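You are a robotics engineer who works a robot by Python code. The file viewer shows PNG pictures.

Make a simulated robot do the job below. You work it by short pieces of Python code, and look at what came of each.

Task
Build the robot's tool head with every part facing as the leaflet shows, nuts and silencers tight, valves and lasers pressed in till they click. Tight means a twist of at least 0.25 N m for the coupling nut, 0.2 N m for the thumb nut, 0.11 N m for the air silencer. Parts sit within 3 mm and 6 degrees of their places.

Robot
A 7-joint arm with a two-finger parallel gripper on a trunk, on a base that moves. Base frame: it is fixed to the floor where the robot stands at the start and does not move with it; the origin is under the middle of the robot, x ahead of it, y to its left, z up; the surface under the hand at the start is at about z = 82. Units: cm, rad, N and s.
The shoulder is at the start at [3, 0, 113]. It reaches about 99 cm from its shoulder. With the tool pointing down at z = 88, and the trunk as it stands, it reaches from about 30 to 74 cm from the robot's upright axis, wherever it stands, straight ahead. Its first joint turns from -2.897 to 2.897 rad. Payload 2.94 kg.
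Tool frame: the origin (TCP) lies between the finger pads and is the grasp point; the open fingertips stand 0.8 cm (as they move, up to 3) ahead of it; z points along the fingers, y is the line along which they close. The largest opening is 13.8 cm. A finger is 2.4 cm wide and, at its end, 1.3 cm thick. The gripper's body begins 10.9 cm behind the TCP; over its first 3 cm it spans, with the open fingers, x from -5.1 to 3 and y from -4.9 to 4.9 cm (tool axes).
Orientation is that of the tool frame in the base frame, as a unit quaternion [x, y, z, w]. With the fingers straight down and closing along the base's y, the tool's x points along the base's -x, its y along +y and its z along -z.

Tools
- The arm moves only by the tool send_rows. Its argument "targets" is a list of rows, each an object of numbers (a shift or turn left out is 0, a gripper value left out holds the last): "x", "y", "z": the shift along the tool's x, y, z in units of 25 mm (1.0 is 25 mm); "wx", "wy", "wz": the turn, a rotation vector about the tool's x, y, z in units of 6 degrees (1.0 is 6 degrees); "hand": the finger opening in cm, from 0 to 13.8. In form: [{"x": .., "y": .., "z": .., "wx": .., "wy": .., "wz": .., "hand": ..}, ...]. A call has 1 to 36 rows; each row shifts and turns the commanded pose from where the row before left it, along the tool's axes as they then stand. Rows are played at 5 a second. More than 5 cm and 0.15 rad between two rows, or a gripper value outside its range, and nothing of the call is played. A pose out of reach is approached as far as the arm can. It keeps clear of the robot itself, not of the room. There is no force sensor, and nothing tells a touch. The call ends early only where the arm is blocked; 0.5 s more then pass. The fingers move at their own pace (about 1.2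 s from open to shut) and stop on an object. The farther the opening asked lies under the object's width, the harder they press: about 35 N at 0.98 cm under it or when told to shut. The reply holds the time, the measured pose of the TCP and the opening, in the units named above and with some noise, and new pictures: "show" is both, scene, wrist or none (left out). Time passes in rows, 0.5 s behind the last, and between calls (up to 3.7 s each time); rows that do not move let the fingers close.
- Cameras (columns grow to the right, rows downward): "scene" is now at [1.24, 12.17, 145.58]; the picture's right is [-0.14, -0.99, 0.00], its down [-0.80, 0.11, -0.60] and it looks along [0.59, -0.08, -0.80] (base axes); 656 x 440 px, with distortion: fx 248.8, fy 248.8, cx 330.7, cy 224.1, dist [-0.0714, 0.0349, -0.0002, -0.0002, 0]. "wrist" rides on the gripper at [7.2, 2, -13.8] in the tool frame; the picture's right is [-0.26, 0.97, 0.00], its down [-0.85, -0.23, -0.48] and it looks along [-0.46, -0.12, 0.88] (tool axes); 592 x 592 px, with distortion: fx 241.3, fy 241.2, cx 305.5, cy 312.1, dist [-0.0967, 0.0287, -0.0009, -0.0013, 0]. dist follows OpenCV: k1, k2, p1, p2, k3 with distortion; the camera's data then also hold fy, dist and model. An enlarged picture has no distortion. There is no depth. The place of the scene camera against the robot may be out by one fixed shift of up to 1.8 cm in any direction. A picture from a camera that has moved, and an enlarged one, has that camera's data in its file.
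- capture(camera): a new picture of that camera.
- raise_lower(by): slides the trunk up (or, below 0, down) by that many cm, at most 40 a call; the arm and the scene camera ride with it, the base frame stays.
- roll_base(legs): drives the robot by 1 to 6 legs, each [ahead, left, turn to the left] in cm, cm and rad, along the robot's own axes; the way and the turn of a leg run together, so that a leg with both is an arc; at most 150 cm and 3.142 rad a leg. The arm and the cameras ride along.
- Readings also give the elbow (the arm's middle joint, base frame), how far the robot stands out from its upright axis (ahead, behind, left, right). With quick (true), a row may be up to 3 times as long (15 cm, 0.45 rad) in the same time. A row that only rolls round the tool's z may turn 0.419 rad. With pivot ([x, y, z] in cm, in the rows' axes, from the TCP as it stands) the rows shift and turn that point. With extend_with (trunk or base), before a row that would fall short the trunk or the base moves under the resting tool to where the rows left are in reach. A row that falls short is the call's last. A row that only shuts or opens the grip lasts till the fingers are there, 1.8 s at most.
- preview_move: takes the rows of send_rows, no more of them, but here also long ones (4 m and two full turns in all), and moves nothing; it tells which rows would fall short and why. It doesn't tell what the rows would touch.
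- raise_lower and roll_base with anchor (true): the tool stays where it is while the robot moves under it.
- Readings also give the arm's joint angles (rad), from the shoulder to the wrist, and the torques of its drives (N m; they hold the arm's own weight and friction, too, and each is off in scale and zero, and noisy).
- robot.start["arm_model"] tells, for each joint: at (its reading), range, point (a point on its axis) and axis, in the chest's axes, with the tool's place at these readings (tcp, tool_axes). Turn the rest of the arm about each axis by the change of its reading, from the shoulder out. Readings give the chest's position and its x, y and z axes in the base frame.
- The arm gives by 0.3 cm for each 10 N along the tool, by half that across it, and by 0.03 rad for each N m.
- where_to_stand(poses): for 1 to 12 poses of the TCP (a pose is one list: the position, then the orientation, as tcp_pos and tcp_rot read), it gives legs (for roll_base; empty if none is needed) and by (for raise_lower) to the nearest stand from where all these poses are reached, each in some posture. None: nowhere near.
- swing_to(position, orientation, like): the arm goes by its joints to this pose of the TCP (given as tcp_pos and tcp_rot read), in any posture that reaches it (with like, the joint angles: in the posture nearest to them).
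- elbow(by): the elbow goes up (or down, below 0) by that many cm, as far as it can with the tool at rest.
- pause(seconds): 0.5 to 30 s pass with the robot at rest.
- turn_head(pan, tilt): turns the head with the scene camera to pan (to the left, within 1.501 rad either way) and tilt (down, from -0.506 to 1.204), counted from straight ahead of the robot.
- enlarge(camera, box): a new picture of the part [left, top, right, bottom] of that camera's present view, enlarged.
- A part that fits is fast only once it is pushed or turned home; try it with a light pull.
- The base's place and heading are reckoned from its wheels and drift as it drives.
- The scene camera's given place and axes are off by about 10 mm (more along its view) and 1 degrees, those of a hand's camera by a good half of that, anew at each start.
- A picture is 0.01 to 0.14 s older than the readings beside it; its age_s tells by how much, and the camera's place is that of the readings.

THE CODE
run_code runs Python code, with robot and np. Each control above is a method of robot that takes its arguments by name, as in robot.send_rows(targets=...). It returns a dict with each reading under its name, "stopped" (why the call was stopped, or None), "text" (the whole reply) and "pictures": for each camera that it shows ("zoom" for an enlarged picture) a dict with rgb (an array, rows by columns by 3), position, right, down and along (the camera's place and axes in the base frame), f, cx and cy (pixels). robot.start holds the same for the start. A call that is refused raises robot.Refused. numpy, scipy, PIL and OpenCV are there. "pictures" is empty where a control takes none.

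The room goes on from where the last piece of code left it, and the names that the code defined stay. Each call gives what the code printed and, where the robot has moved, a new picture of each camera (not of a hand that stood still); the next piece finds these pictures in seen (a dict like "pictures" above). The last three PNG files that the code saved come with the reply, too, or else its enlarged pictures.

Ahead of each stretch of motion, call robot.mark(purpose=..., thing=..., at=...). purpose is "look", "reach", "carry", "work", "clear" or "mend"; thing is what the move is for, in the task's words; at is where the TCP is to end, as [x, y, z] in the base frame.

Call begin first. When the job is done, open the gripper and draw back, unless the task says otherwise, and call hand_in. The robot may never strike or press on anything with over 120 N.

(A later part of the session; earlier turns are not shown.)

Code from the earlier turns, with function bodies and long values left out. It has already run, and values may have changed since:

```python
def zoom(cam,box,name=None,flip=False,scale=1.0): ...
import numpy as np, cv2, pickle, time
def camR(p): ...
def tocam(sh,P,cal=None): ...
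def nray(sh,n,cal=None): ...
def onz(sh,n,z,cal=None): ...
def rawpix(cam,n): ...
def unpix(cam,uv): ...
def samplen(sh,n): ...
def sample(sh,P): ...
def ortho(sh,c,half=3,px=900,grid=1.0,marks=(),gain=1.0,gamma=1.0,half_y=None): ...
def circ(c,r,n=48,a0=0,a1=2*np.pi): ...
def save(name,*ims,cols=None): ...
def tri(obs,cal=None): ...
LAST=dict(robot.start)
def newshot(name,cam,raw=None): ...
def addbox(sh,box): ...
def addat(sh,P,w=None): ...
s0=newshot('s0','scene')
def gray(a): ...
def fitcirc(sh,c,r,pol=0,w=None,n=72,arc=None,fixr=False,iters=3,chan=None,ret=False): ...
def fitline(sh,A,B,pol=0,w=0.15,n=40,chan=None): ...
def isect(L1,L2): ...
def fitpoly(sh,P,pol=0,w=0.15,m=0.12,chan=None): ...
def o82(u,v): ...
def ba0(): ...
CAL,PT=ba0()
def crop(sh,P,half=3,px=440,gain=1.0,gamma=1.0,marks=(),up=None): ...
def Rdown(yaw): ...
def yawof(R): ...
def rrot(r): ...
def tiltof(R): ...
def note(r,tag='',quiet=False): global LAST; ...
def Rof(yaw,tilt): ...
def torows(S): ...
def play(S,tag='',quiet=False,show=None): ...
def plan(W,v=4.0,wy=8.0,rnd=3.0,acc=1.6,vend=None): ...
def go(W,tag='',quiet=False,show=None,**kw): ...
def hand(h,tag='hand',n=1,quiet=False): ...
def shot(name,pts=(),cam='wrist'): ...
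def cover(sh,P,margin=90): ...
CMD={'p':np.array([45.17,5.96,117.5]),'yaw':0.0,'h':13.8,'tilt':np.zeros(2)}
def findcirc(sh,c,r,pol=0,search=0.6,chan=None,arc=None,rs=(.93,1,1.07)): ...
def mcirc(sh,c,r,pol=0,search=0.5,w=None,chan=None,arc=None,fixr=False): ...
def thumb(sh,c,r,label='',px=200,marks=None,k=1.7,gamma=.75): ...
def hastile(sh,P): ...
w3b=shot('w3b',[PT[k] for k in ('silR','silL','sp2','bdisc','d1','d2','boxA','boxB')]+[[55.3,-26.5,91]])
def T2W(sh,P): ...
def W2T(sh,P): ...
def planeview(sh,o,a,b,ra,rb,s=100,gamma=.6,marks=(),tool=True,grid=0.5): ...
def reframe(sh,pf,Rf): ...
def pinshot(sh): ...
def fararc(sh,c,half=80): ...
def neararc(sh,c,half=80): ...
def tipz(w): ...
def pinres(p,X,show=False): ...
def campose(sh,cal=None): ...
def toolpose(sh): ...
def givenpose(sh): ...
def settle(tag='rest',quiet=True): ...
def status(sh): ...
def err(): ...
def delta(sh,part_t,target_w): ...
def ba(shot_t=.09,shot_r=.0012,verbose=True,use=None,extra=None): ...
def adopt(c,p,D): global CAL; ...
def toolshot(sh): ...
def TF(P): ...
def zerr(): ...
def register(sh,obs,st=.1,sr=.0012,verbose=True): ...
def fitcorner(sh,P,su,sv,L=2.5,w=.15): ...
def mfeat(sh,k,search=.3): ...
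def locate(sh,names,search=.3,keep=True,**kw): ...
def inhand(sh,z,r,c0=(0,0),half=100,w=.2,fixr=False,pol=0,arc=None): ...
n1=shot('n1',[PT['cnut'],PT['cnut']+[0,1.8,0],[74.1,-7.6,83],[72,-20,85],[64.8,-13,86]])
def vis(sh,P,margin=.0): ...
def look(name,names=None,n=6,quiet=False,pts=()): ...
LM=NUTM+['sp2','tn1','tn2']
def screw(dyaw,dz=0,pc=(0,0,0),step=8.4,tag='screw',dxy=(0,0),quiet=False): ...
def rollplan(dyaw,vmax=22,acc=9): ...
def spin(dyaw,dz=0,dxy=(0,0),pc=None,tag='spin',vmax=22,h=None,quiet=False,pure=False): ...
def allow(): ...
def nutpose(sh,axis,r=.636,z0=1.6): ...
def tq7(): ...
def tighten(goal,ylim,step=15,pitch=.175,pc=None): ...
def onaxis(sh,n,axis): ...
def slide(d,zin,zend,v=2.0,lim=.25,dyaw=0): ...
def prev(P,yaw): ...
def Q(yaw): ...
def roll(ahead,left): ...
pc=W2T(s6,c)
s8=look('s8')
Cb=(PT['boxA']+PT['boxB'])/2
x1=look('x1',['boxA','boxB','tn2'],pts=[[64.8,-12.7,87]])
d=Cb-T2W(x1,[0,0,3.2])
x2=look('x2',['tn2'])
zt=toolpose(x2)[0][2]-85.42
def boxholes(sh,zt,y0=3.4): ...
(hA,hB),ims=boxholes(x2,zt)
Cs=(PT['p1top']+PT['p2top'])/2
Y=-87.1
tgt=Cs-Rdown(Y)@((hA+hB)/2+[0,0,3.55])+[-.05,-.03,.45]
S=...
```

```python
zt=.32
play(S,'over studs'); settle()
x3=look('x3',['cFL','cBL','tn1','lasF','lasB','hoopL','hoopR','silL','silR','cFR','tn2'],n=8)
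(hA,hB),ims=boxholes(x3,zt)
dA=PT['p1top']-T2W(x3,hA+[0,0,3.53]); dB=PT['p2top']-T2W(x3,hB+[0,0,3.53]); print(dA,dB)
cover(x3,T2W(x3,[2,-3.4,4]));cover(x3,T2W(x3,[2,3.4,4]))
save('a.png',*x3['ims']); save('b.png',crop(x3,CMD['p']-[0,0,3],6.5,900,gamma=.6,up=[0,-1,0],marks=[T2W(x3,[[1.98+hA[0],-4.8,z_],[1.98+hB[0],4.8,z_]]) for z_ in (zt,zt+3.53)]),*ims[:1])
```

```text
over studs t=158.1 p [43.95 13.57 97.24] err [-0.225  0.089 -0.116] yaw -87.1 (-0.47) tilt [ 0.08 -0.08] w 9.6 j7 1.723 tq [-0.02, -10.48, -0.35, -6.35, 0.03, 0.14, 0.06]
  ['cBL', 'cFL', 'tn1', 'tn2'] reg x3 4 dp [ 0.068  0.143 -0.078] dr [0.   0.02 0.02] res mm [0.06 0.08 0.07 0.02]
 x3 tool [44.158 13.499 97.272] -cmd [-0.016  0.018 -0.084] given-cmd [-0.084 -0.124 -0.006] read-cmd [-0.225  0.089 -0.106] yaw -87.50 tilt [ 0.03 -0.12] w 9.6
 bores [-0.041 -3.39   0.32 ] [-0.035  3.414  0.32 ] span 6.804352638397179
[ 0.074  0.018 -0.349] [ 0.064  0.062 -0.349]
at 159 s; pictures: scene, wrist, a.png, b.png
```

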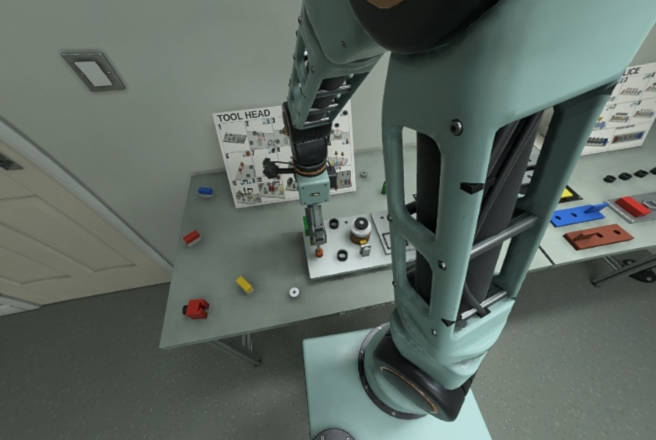

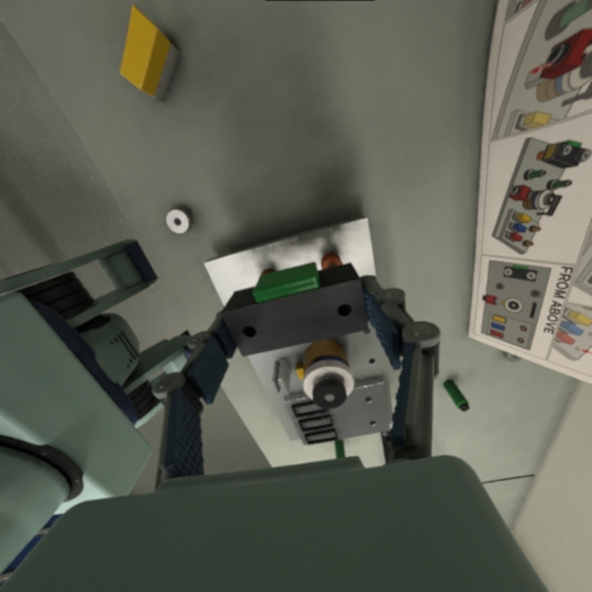

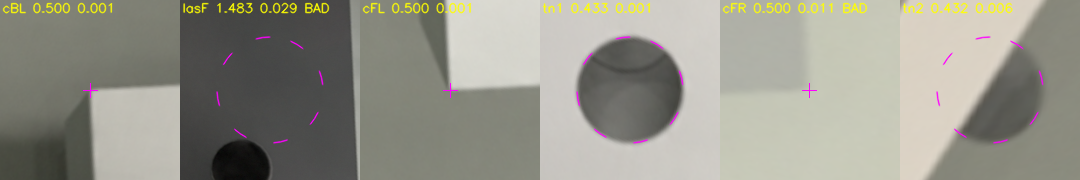

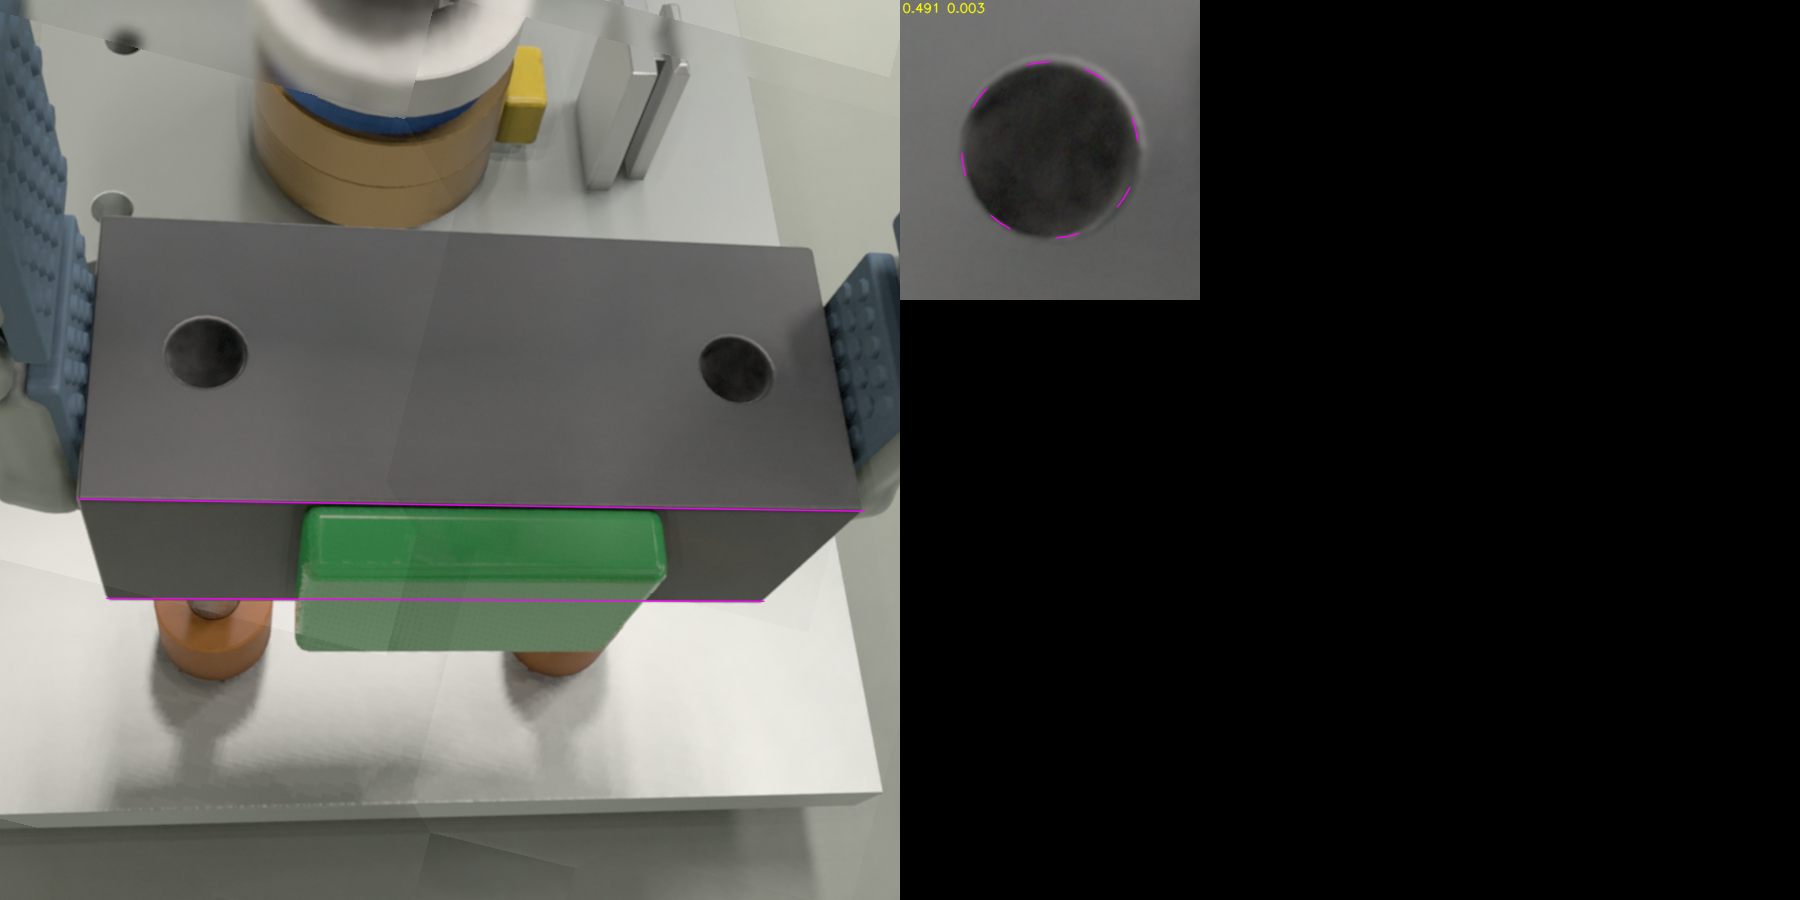

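```python
d=(dA+dB)/2
slide(d,.7,91.76,dyaw=.37,v=1.6)
x4=look('x4',['cFL','cBL','tn1','p1top','p2top','hoopR','silL','silR']); print('box top',T2W(x4,(hA+hB)/2))
cover(x4,T2W(x4,[2,-3.4,4]));cover(x4,T2W(x4,[2,3.4,4]))
save('b.png',crop(x4,CMD['p']-[0,0,3],6.5,800,gamma=.6,up=[0,-1,0]),crop(x2,PT['tn2'],2,500),crop(n1,PT['tn2']-[0,0,.8],2,500,gamma=.6,marks=[circ(PT['tn2']-[0,0,z_],r_)[i:i+2] for z_,r_ in ((0,1.25),(1.15,1.3),(1.72,.8)) for i in range(0,46,2)]))
```

```text
enter t=159.4 p [44.22 13.59 96.07] err [-0.024  0.069 -0.237] yaw -86.7 (-0.35) tilt [-0.08 -0.08] w 9.6 j7 1.7 tq [0.44, -10.29, -0.32, -6.16, 0.1, 0.2, 0.0]
[-0.035  0.006 -0.238]
seat t=160.5 p [44.29 13.59 91.79] err [0.046 0.069 0.03 ] yaw -86.7 (-0.19) tilt [ 0.08 -0.08] w 9.6 j7 1.627 tq [0.58, -9.19, -0.21, -4.76, 0.14, -0.27, 0.01]
[-0.02   0.058 -0.025]
  ['p2top', 'p1top', 'cBL', 'cFL', 'tn1'] reg x4 5 dp [0.112 0.02  0.074] dr [0.1  0.01 0.02] res mm [0.05 0.07 0.02 0.07 0.05]
 x4 tool [44.271 13.587 91.755] -cmd [ 0.027  0.067 -0.005] given-cmd [-0.086  0.046 -0.079] read-cmd [0.046 0.069 0.03 ] yaw -86.95 tilt [ 0.07 -0.04] w 9.6
box top [44.285 13.55  91.435]
at 161 s; pictures: scene, wrist
```

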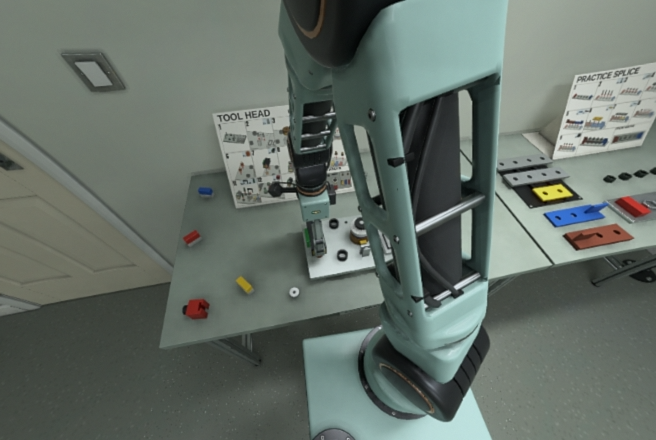

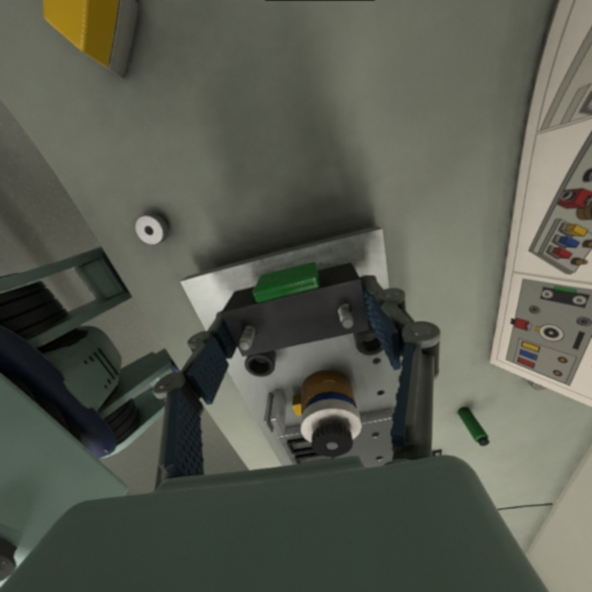

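```python
save('c.png',crop(n1,PT['tn2']-[0,0,.8],2,600,gamma=.6,marks=[circ(PT['tn2']-[0,0,z_],r_)[i:i+2] for z_,r_ in ((0,1.25),(1.15,1.3),(1.72,.8)) for i in range(0,46,2)]),crop(x2,PT['tn2'],2,600))
robot.mark(purpose='clear',thing='line scanner box',at=[44.2,13.5,97])
hand(10.8,'open')
robot.mark(purpose='reach',thing='first thumb nut',at=[31.89,21.15,85.3])
S=plan([dict(z=96,v=2.5,r=1),dict(p=[43.5,14,98],yaw=-75,r=1.2),dict(p=[33.5,20.5,97.5],yaw=30,h=4.4,r=3),dict(p=[31.85,21.12,92],yaw=75,h=4.0,r=2),dict(p=[31.85,21.12,86.8],yaw=90,v=2)],v=4.3,wy=8.4)
print(len(S),robot.preview_move(targets=torows(S))['text']); play(S,'over tn1'); settle()
t1=look('t1',pts=[PT['tn1']]); print(W2T(t1,PT['tn1']))
save('a.png',*t1['ims']); save('b.png',ortho(t1,PT['tn1'],half=2.4,px=600,gamma=.7,grid=.5))
```

```text
open t=161.1 p [44.21 13.59 91.57] err [-0.034  0.069 -0.19 ] yaw -86.7 (-0.19) tilt [ 0.08 -0.08] w 10.85 j7 1.625 tq [-0.04, -10.51, -0.38, -4.84, 0.09, 0.05, 0.07]
27 every row is in reach
over tn1 t=167.0 p [31.84 21.16 86.55] err [-0.01  0.04 -0.25] yaw 90.0 (-0.16) tilt [0.   0.16] w 4.02 j7 -0.871 tq [-0.36, -9.89, 0.46, -2.56, 0.08, 0.14, 0.09]
  ['cFL', 'tn1', 'lasF'] reg t1 3 dp [0.025 0.149 0.053] dr [-0.02 -0.    0.04] res mm [0.01 0.01 0.02]
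 t1 tool [31.959 21.19  86.657] -cmd [ 0.109  0.07  -0.143] given-cmd [ 0.084 -0.079 -0.196] read-cmd [-0.01  0.04 -0.25] yaw 89.76 tilt [-0.02  0.29] w 4.02
[0.058 0.072 3.068]
at 167 s; pictures: scene, wrist, c.png, a.png, b.png
```

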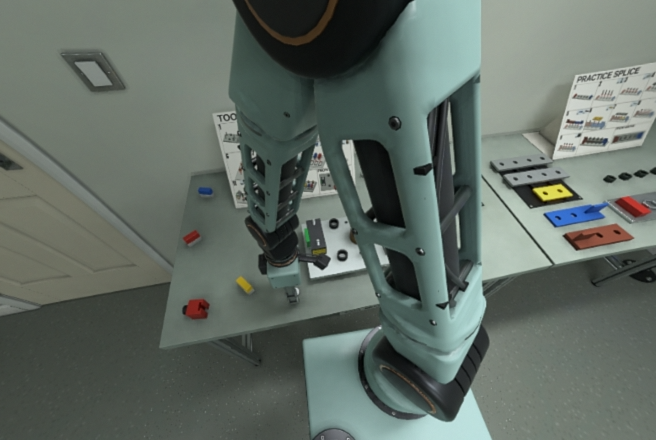

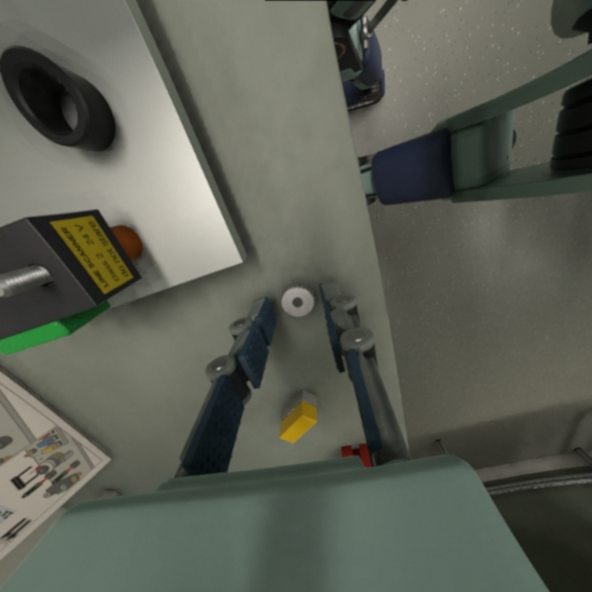

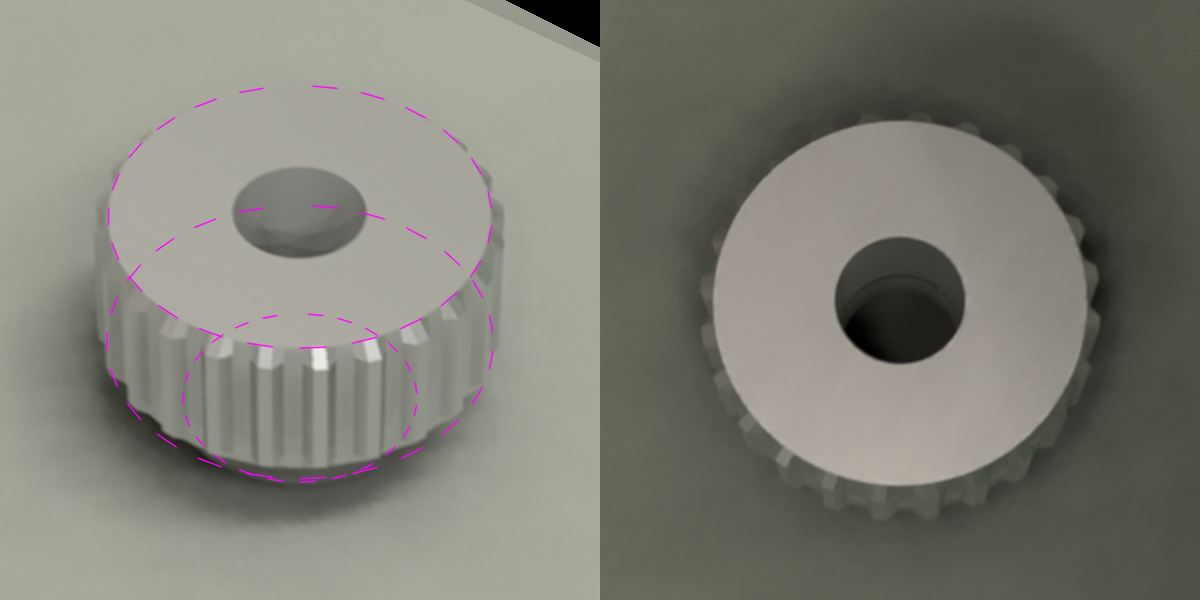

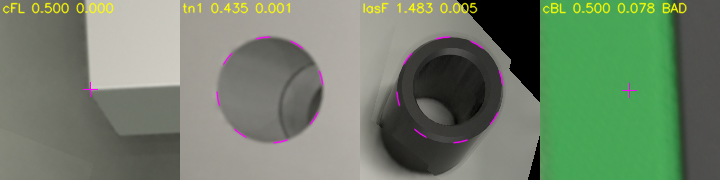

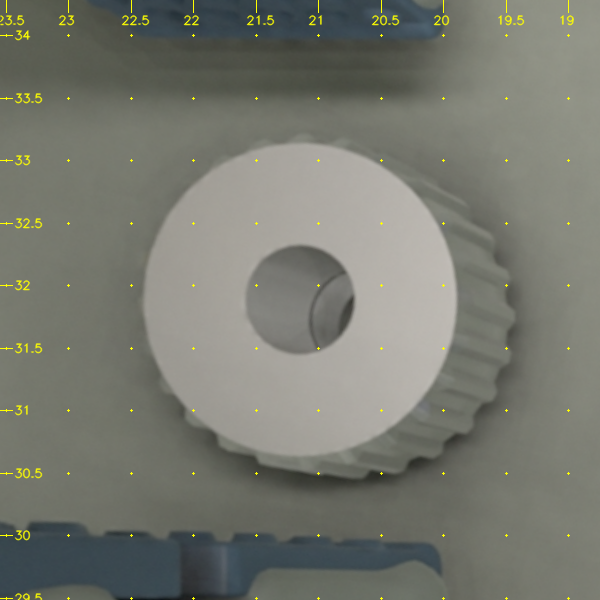

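```python
d=delta(t1,[0,0,3.07],PT['tn1']); LM.remove('tn1')
go(dict(p=CMD['p']+[d[0],d[1],85.25-toolpose(t1)[0][2]],v=1.1),'at nut')
hand(1.5,'grip')
t2=look('t2',['cFL','lasF'],pts=[PT['tn1']]); zt=toolpose(t2)[0][2]-PT['tn1'][2]
pc,im=inhand(t2,zt,.435,half=180,w=.12,pol=1)
robot.mark(purpose='carry',thing='first thumb nut',at=[40.85,13.32,95.1])
Y=193; tgt=PT['p1top']-Rdown(Y)@(pc+[0,0,1.7])+[-.05,-.04,.5]; print(tgt)
S=plan([dict(z=91,yaw=105,v=2.5,r=1.5),dict(p=[33,20.3,98.3],yaw=140),dict(p=[40,14,99],yaw=186,r=2),dict(p=tgt,yaw=Y,v=1.5)],v=4.0,wy=8.3)
print(robot.preview_move(targets=torows(S))['text'])
r=play(S,'over stud'); settle(); print(allow())
t3=look('t3',[k for k in LM if k!='p1top'])
pc,im=inhand(t3,zt,.435,half=180,w=.12,pol=0); d=delta(t3,pc+[0,0,1.7],PT['p1top']); print(d)
save('a.png',*t3['ims']); save('b.png',im,crop(t3,CMD['p']-[0,0,3],3.5,700,gamma=.6))
```

```text
at nut t=168.3 p [31.9  21.18 85.2 ] err [ 0.122  0.117 -0.193] yaw 90.0 (-0.16) tilt [-0.08  0.08] w 4.02 j7 -0.867 tq [0.09, -9.9, 0.48, -2.19, 0.04, 0.04, 0.09]
grip t=169.0 p [31.9  21.18 85.19] err [ 0.122  0.117 -0.203] yaw 90.0 (-0.16) tilt [0.   0.16] w 2.48 j7 -0.867 tq [0.26, -9.68, 0.51, -2.57, 0.06, 0.11, 0.03]
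  ['cFL'] reg t2 1 dp [-0.009  0.091  0.006] dr [-0. -0.  0.] res mm [0.01]
 t2 tool [31.954 21.184 85.225] -cmd [ 0.176  0.121 -0.168] given-cmd [ 0.185  0.03  -0.174] read-cmd [ 0.122  0.117 -0.203] yaw 89.75 tilt [-0.14  0.22] w 2.48
 in hand [0.047 0.019 1.636] r 0.437 res 0.001
[40.75  13.289 96.908]
every row is in reach
over stud t=174.0 p [40.75 13.24 96.78] err [ 0.    -0.049 -0.128] yaw 193.0 (-0.03) tilt [ 0.27 -0.32] w 2.48 j7 -2.197 tq [0.38, -7.48, 5.89, -4.42, 0.06, 0.1, 0.09]
joints allow a turn about the tool's z of: [5.934, -1.047]
  ['p2top', 'lasF', 'lasB', 'cBL', 'hoopL', 'hoopR', 'silL'] reg t3 7 dp [ 0.187  0.147 -0.052] dr [ 0.01 -0.03 -0.01] res mm [0.01 0.02 0.05 0.02 0.02 0.04 0.03]
 t3 tool [40.849 13.311 96.806] -cmd [ 0.099  0.022 -0.102] given-cmd [-0.088 -0.125 -0.05 ] read-cmd [ 0.01  -0.059 -0.118] yaw -167.19 tilt [ 0.24 -0.13] w 2.48
 in hand [0.049 0.017 1.636] r 0.434 res 0.001
[-0.065  0.023 -0.398]
at 175 s; pictures: scene, wrist, a.png, b.png
```

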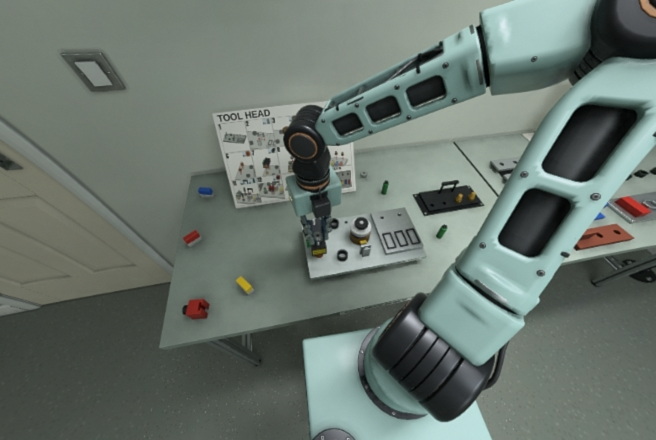

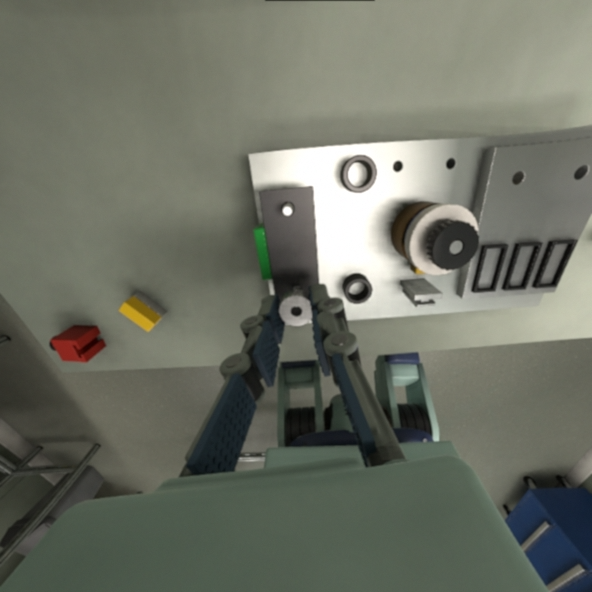

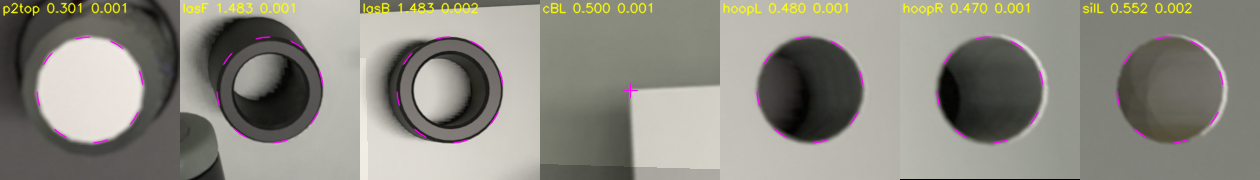

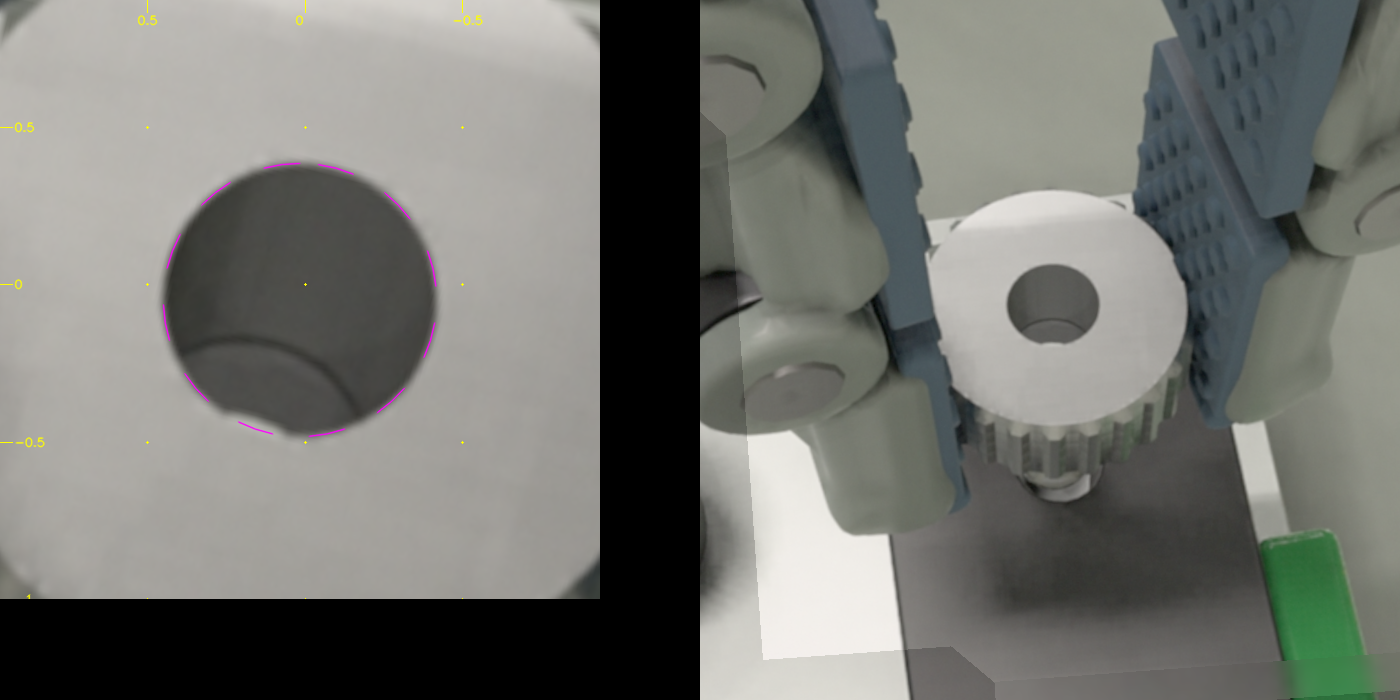

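```python
z0=CMD['p'][2]
go([dict(p=CMD['p']+[d[0],d[1],-.22],v=.5,r=.08),dict(z=z0-.4-.6,v=.55)],'enter'); e=zerr(); print(e)
if e[2]<.2: go(dict(z=z0-.4-1.32-.2,v=.5),'to thread'); settle(quiet=False)
t4=look('t4',[k for k in LM if k!='p1top'])
pc,im=inhand(t4,zt,.435,half=180,w=.06,pol=0,fixr=True); print('nut top',T2W(t4,pc))
save('b.png',im,crop(t4,CMD['p']-[0,0,3],3.5,700,gamma=.6))
```

```text
enter t=175.4 p [40.73 13.25 95.71] err [ 0.045 -0.062 -0.198] yaw 193.0 (-0.03) tilt [ 0.25 -0.2 ] w 2.48 j7 -2.18 tq [-0.01, -7.7, 5.42, -4.57, 0.01, -0.02, 0.09]
[ 0.112 -0.056 -0.208]
to thread t=176.0 p [40.74 13.33 95.21] err [0.055 0.018 0.222] yaw 193.0 (-0.14) tilt [ 0.27 -0.32] w 2.48 j7 -2.169 tq [0.23, -5.91, 4.14, -2.36, 0.0, -0.59, 0.02]
rest t=176.5 p [40.73 13.33 95.21] err [0.045 0.018 0.222] yaw 193.0 (-0.14) tilt [ 0.27 -0.32] w 2.48 j7 -2.169 tq [0.02, -6.25, 3.95, -2.41, -0.01, -0.55, 0.06]
  ['p2top', 'lasF', 'lasB', 'cBL', 'hoopL', 'hoopR', 'silL'] reg t4 7 dp [0.012 0.265 0.01 ] dr [0.05 0.04 0.05] res mm [0.03 0.07 0.01 0.01 0.07 0.03 0.04]
 t4 tool [40.785 13.336 95.291] -cmd [0.099 0.024 0.303] given-cmd [ 0.087 -0.241  0.293] read-cmd [0.045 0.018 0.222] yaw -167.23 tilt [ 0.3 -0.2] w 2.48
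 in hand [0.048 0.021 1.636] r 0.435 res 0.001
nut top [40.845 13.32  93.655]
at 177 s; pictures: scene, wrist, b.png
```

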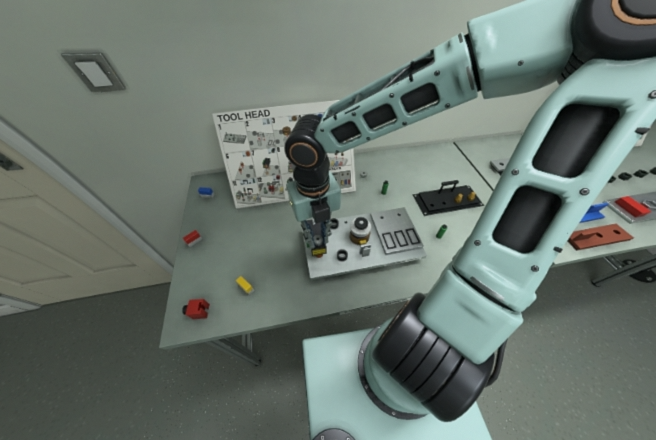

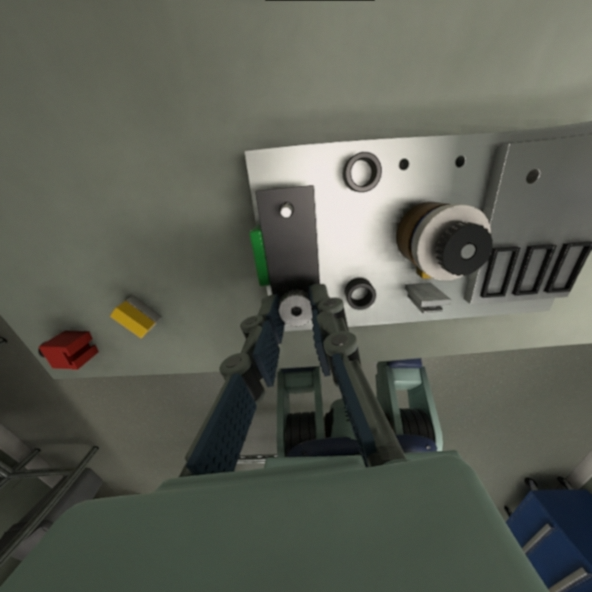

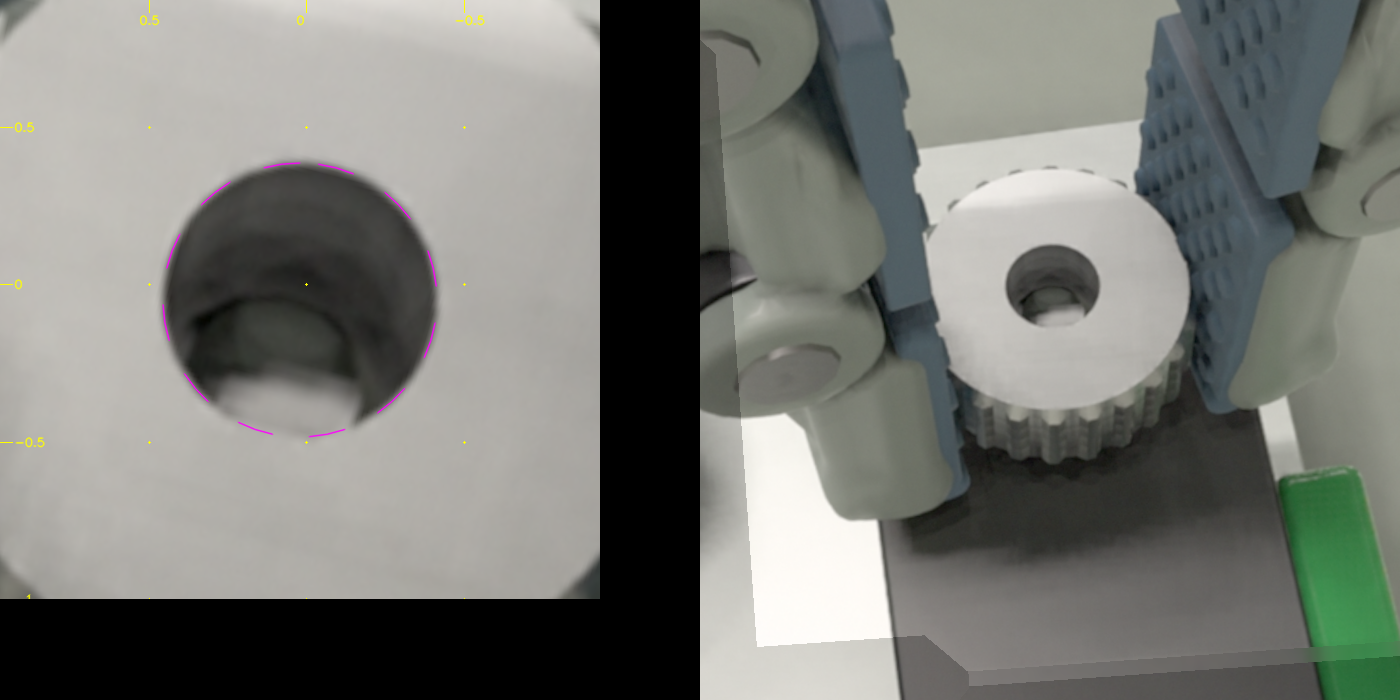

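```python
robot.mark(purpose='work',thing='first thumb nut',at=[40.85,13.32,94.75])
S=[(CMD['p'],CMD['yaw']-22*i,None,np.zeros(2)) for i in range(1,16)]; print(robot.preview_move(targets=torows(S))['text'])
spin(-315,dz=+.03,pc=pc,tag='screw'); settle(quiet=False); print(allow())
t5=look('t5',[k for k in LM if k!='p1top'])
pc2,im=inhand(t5,zt,.435,half=180,w=.06,pol=0,fixr=True); print('nut top',T2W(t5,pc2))
save('b.png',im,crop(t5,CMD['p']-[0,0,3],3.5,700,gamma=.6))
```

```text
every row is in reach
screw t=180.2 p [40.82 13.25 95.2 ] err [ 0.126 -0.023  0.182] yaw -122.0 (-0.00) tilt [0. 0.] w 2.48 j7 2.567 tq [0.09, -6.92, 0.55, -4.0, 0.01, -0.57, 0.12]
rest t=180.7 p [40.81 13.26 95.2 ] err [ 0.116 -0.013  0.182] yaw -122.0 (-0.10) tilt [0.04 0.16] w 2.48 j7 2.571 tq [0.27, -6.37, 0.86, -4.1, -0.01, -0.43, 0.1]
joints allow a turn about the tool's z of: [0.524, -6.283]
  ['p2top', 'lasB', 'cBL', 'cFL', 'hoopL', 'hoopR', 'silL'] reg t5 7 dp [-0.049  0.063 -0.048] dr [0.03 0.   0.13] res mm [0.04 0.09 0.02 0.02 0.01 0.05 0.01]
 t5 tool [40.811 13.291 95.18 ] -cmd [0.117 0.019 0.162] given-cmd [ 0.166 -0.044  0.21 ] read-cmd [ 0.116 -0.013  0.182] yaw -122.22 tilt [0.01 0.11] w 2.48
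 in hand [0.045 0.015 1.636] r 0.435 res 0.001
nut top [40.847 13.324 93.543]
at 181 s; pictures: scene, wrist, b.png
```

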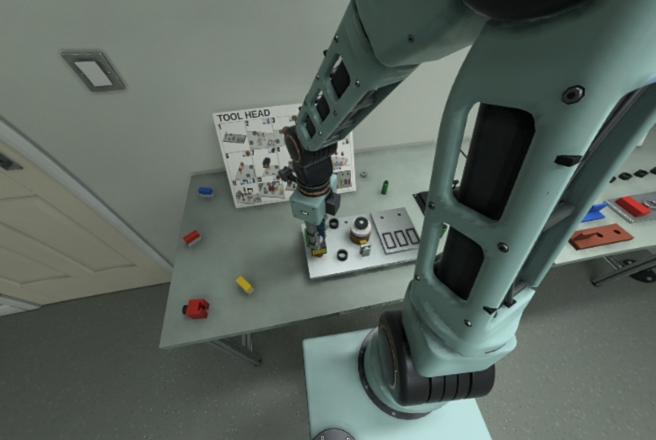

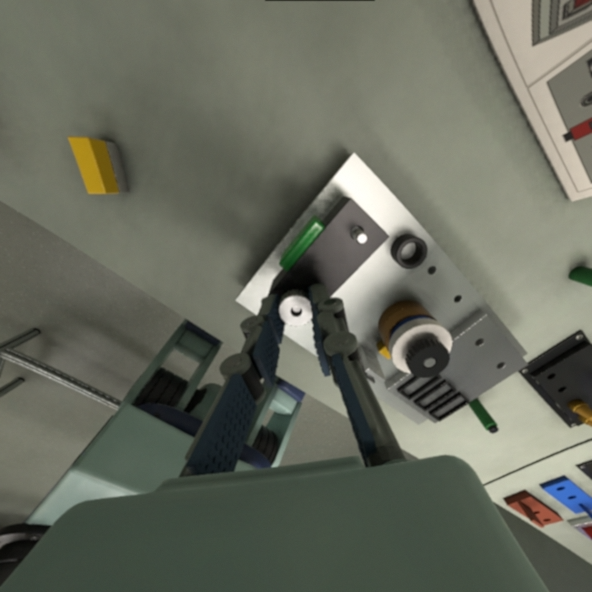

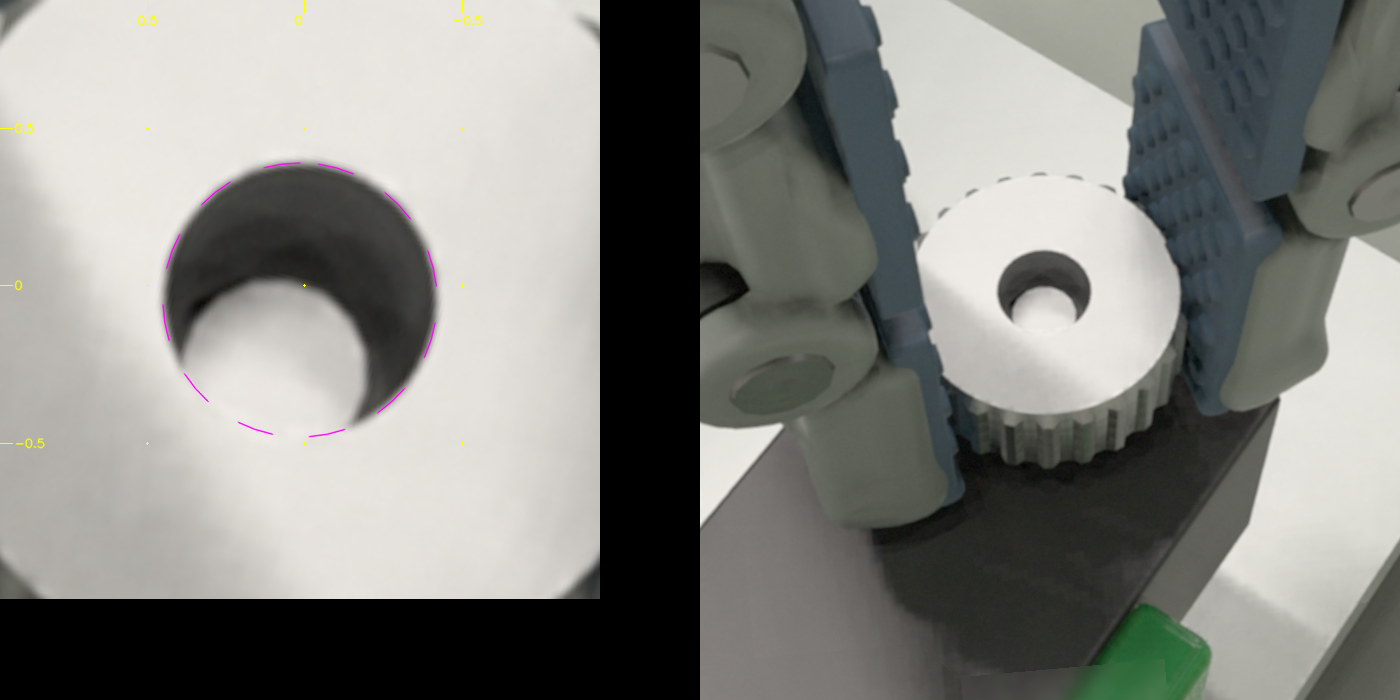

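```python
def stroke(y0,y1,wopen,wgrip,pitch,dz=0,xy=None):
    hand(wopen,'loosen',quiet=True)
    spin(y0-CMD['yaw'],dxy=(np.array(xy)-CMD['p'][:2]) if xy is not None else (0,0),dz=dz,tag='back',vmax=23.5,quiet=True)
    hand(wgrip,'grip',quiet=True)
    if y1 is not None: spin(y1-y0,dz=pitch*(y1-y0)/360,tag='screw',vmax=23)
for i in range(3):
    stroke(205,-138,3.6,1.5,.125,dz=.08,xy=(40.75,13.30))
    if tq7()>.2: break
settle()
def nuttop(name,axis,z0,r=.435,skip=()):
    sh=look(name,[k for k in LM if k not in skip]); P0=np.array([axis[0],axis[1],z0]); cover(sh,P0)
    c,rr,res=fitcirc(sh,P0,r,0,w=.06,fixr=True); X=onaxis(sh,tocam(sh,c),axis); print('nut top',X,res,'in tool',W2T(sh,X))
    cover(sh,T2W(sh,[1.5,0,3]))
    save('b.png',ortho(sh,c,half=r*1.8,px=600,grid=.5,gamma=.7,marks=[circ(c,r)[i:i+2] for i in range(0,46,4)]),crop(sh,CMD['p']-[0,0,3],3.5,700,gamma=.6)); return sh
t6=nuttop('t6',PT['p1top'],93.19,skip=('p1top',))
```

```text
screw t=189.5 p [40.73 13.12 94.79] err [-0.02  -0.18  -0.189] yaw -138.0 (-0.31) tilt [ 0.04 -0.11] w 2.62 j7 2.847 tq [0.04, -8.86, 0.83, -5.0, 0.15, 0.12, 0.06]
screw t=198.4 p [40.84 13.28 94.81] err [ 0.09 -0.02 -0.13] yaw -138.0 (-0.53) tilt [-0.08  0.21] w 2.54 j7 2.84 tq [0.9, -9.15, -0.65, -4.42, -0.48, 0.43, 0.11]
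screw t=207.2 p [40.67 13.34 94.84] err [-0.08  0.04 -0.06] yaw -138.0 (-0.89) tilt [ 0.15 -0.07] w 2.67 j7 2.833 tq [0.07, -8.33, 0.13, -4.92, -0.15, -0.19, 0.06]
  ['p2top', 'lasB', 'cBL', 'hoopL', 'hoopR', 'silL', 'silR'] reg t6 7 dp [ 0.045  0.066 -0.119] dr [0.06 0.01 0.08] res mm [0.02 0.06 0.02 0.06 0.04 0.03 0.04]
 t6 tool [40.769 13.285 94.838] -cmd [ 0.019 -0.015 -0.063] given-cmd [-0.026 -0.081  0.056] read-cmd [-0.08  0.04 -0.06] yaw -138.87 tilt [ 0.1  -0.02] w 2.67
nut top [40.846 13.329 93.182] 0.0021584293935962328 in tool [0.085 0.015 1.656]
at 208 s; pictures: scene, wrist, b.png
```

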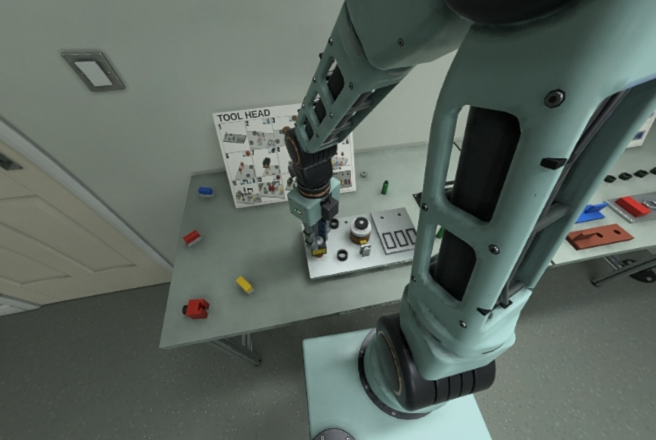

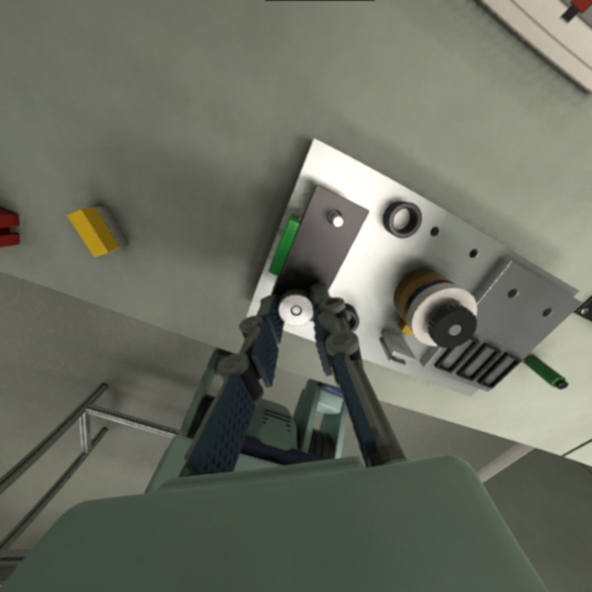

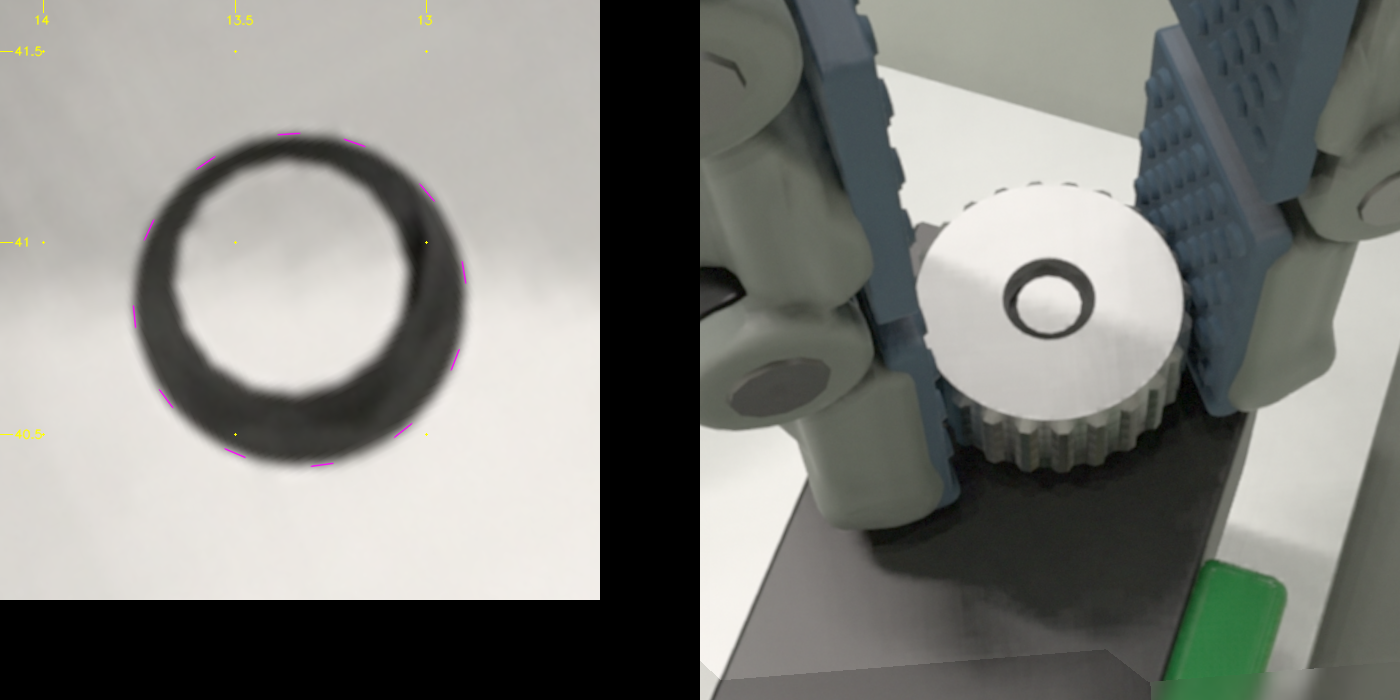

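```python
stroke(205,60,3.6,1.5,.125,dz=.05,xy=(40.8,13.32))
ok=tighten(.33,-140,step=20,pitch=.125); print(ok)
```

```text
screw t=215.1 p [40.61 13.24 94.77] err [-0.19 -0.08 -0.13] yaw 60.0 (+0.26) tilt [ 0.16 -0.04] w 2.65 j7 -0.387 tq [0.24, -7.31, 1.65, -5.37, 0.25, -0.33, 0.48]
True
at 215 s; pictures: scene, wrist
```

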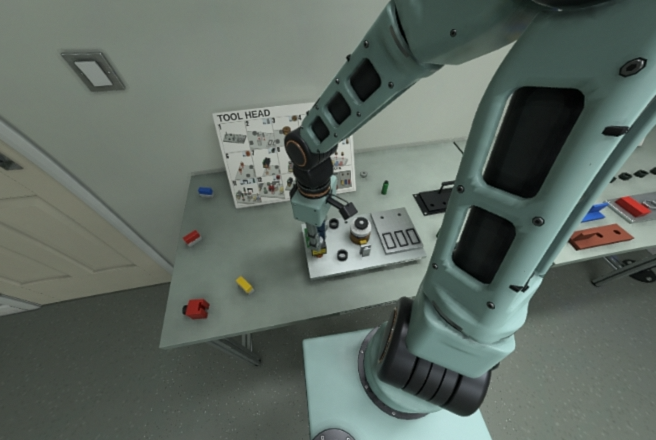

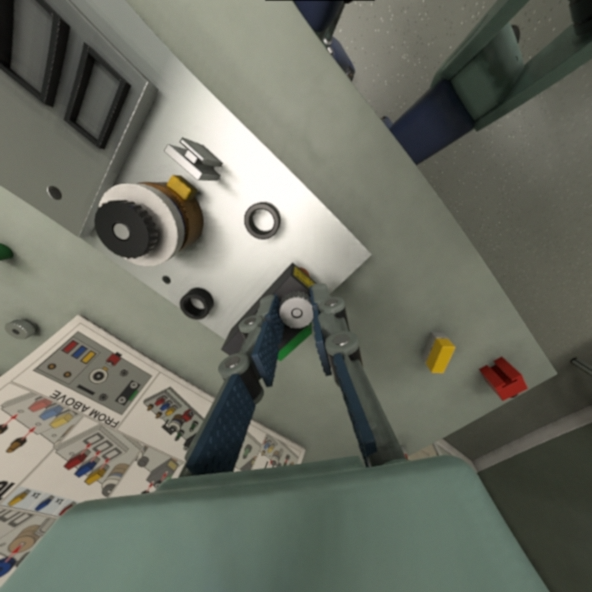

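```python
settle(quiet=False); print(allow(),LAST['joint angles'],LAST['elbow'])
t7=nuttop('t7',PT['p1top'],93.13,skip=('p1top',))
```

```text
rest t=215.6 p [40.61 13.24 94.77] err [-0.19 -0.08 -0.13] yaw 60.0 (+0.26) tilt [0.1  0.06] w 2.65 j7 -0.384 tq [0.78, -6.86, 2.44, -5.67, 0.41, -0.5, 0.18]
joints allow a turn about the tool's z of: [3.665, -3.316] [0.539, 0.267, 0.948, 2.337, -0.347, 0.675, -0.384] [20.7, -1.15, 147.21]
  ['lasF', 'cFL', 'lasB', 'hoopL', 'silL', 'tn2'] reg t7 6 dp [0.021 0.193 0.077] dr [ 0.09 -0.07  0.02] res mm [0.02 0.02 0.03 0.02 0.04 0.02]
 t7 tool [40.815 13.238 94.745] -cmd [ 0.015 -0.082 -0.155] given-cmd [-0.006 -0.274 -0.232] read-cmd [-0.19 -0.08 -0.13] yaw 60.20 tilt [0.06 0.12] w 2.65
nut top [40.847 13.324 93.151] 0.000598772442983786 in tool [-0.086  0.014  1.594]
at 216 s; pictures: scene, wrist, b.png
```

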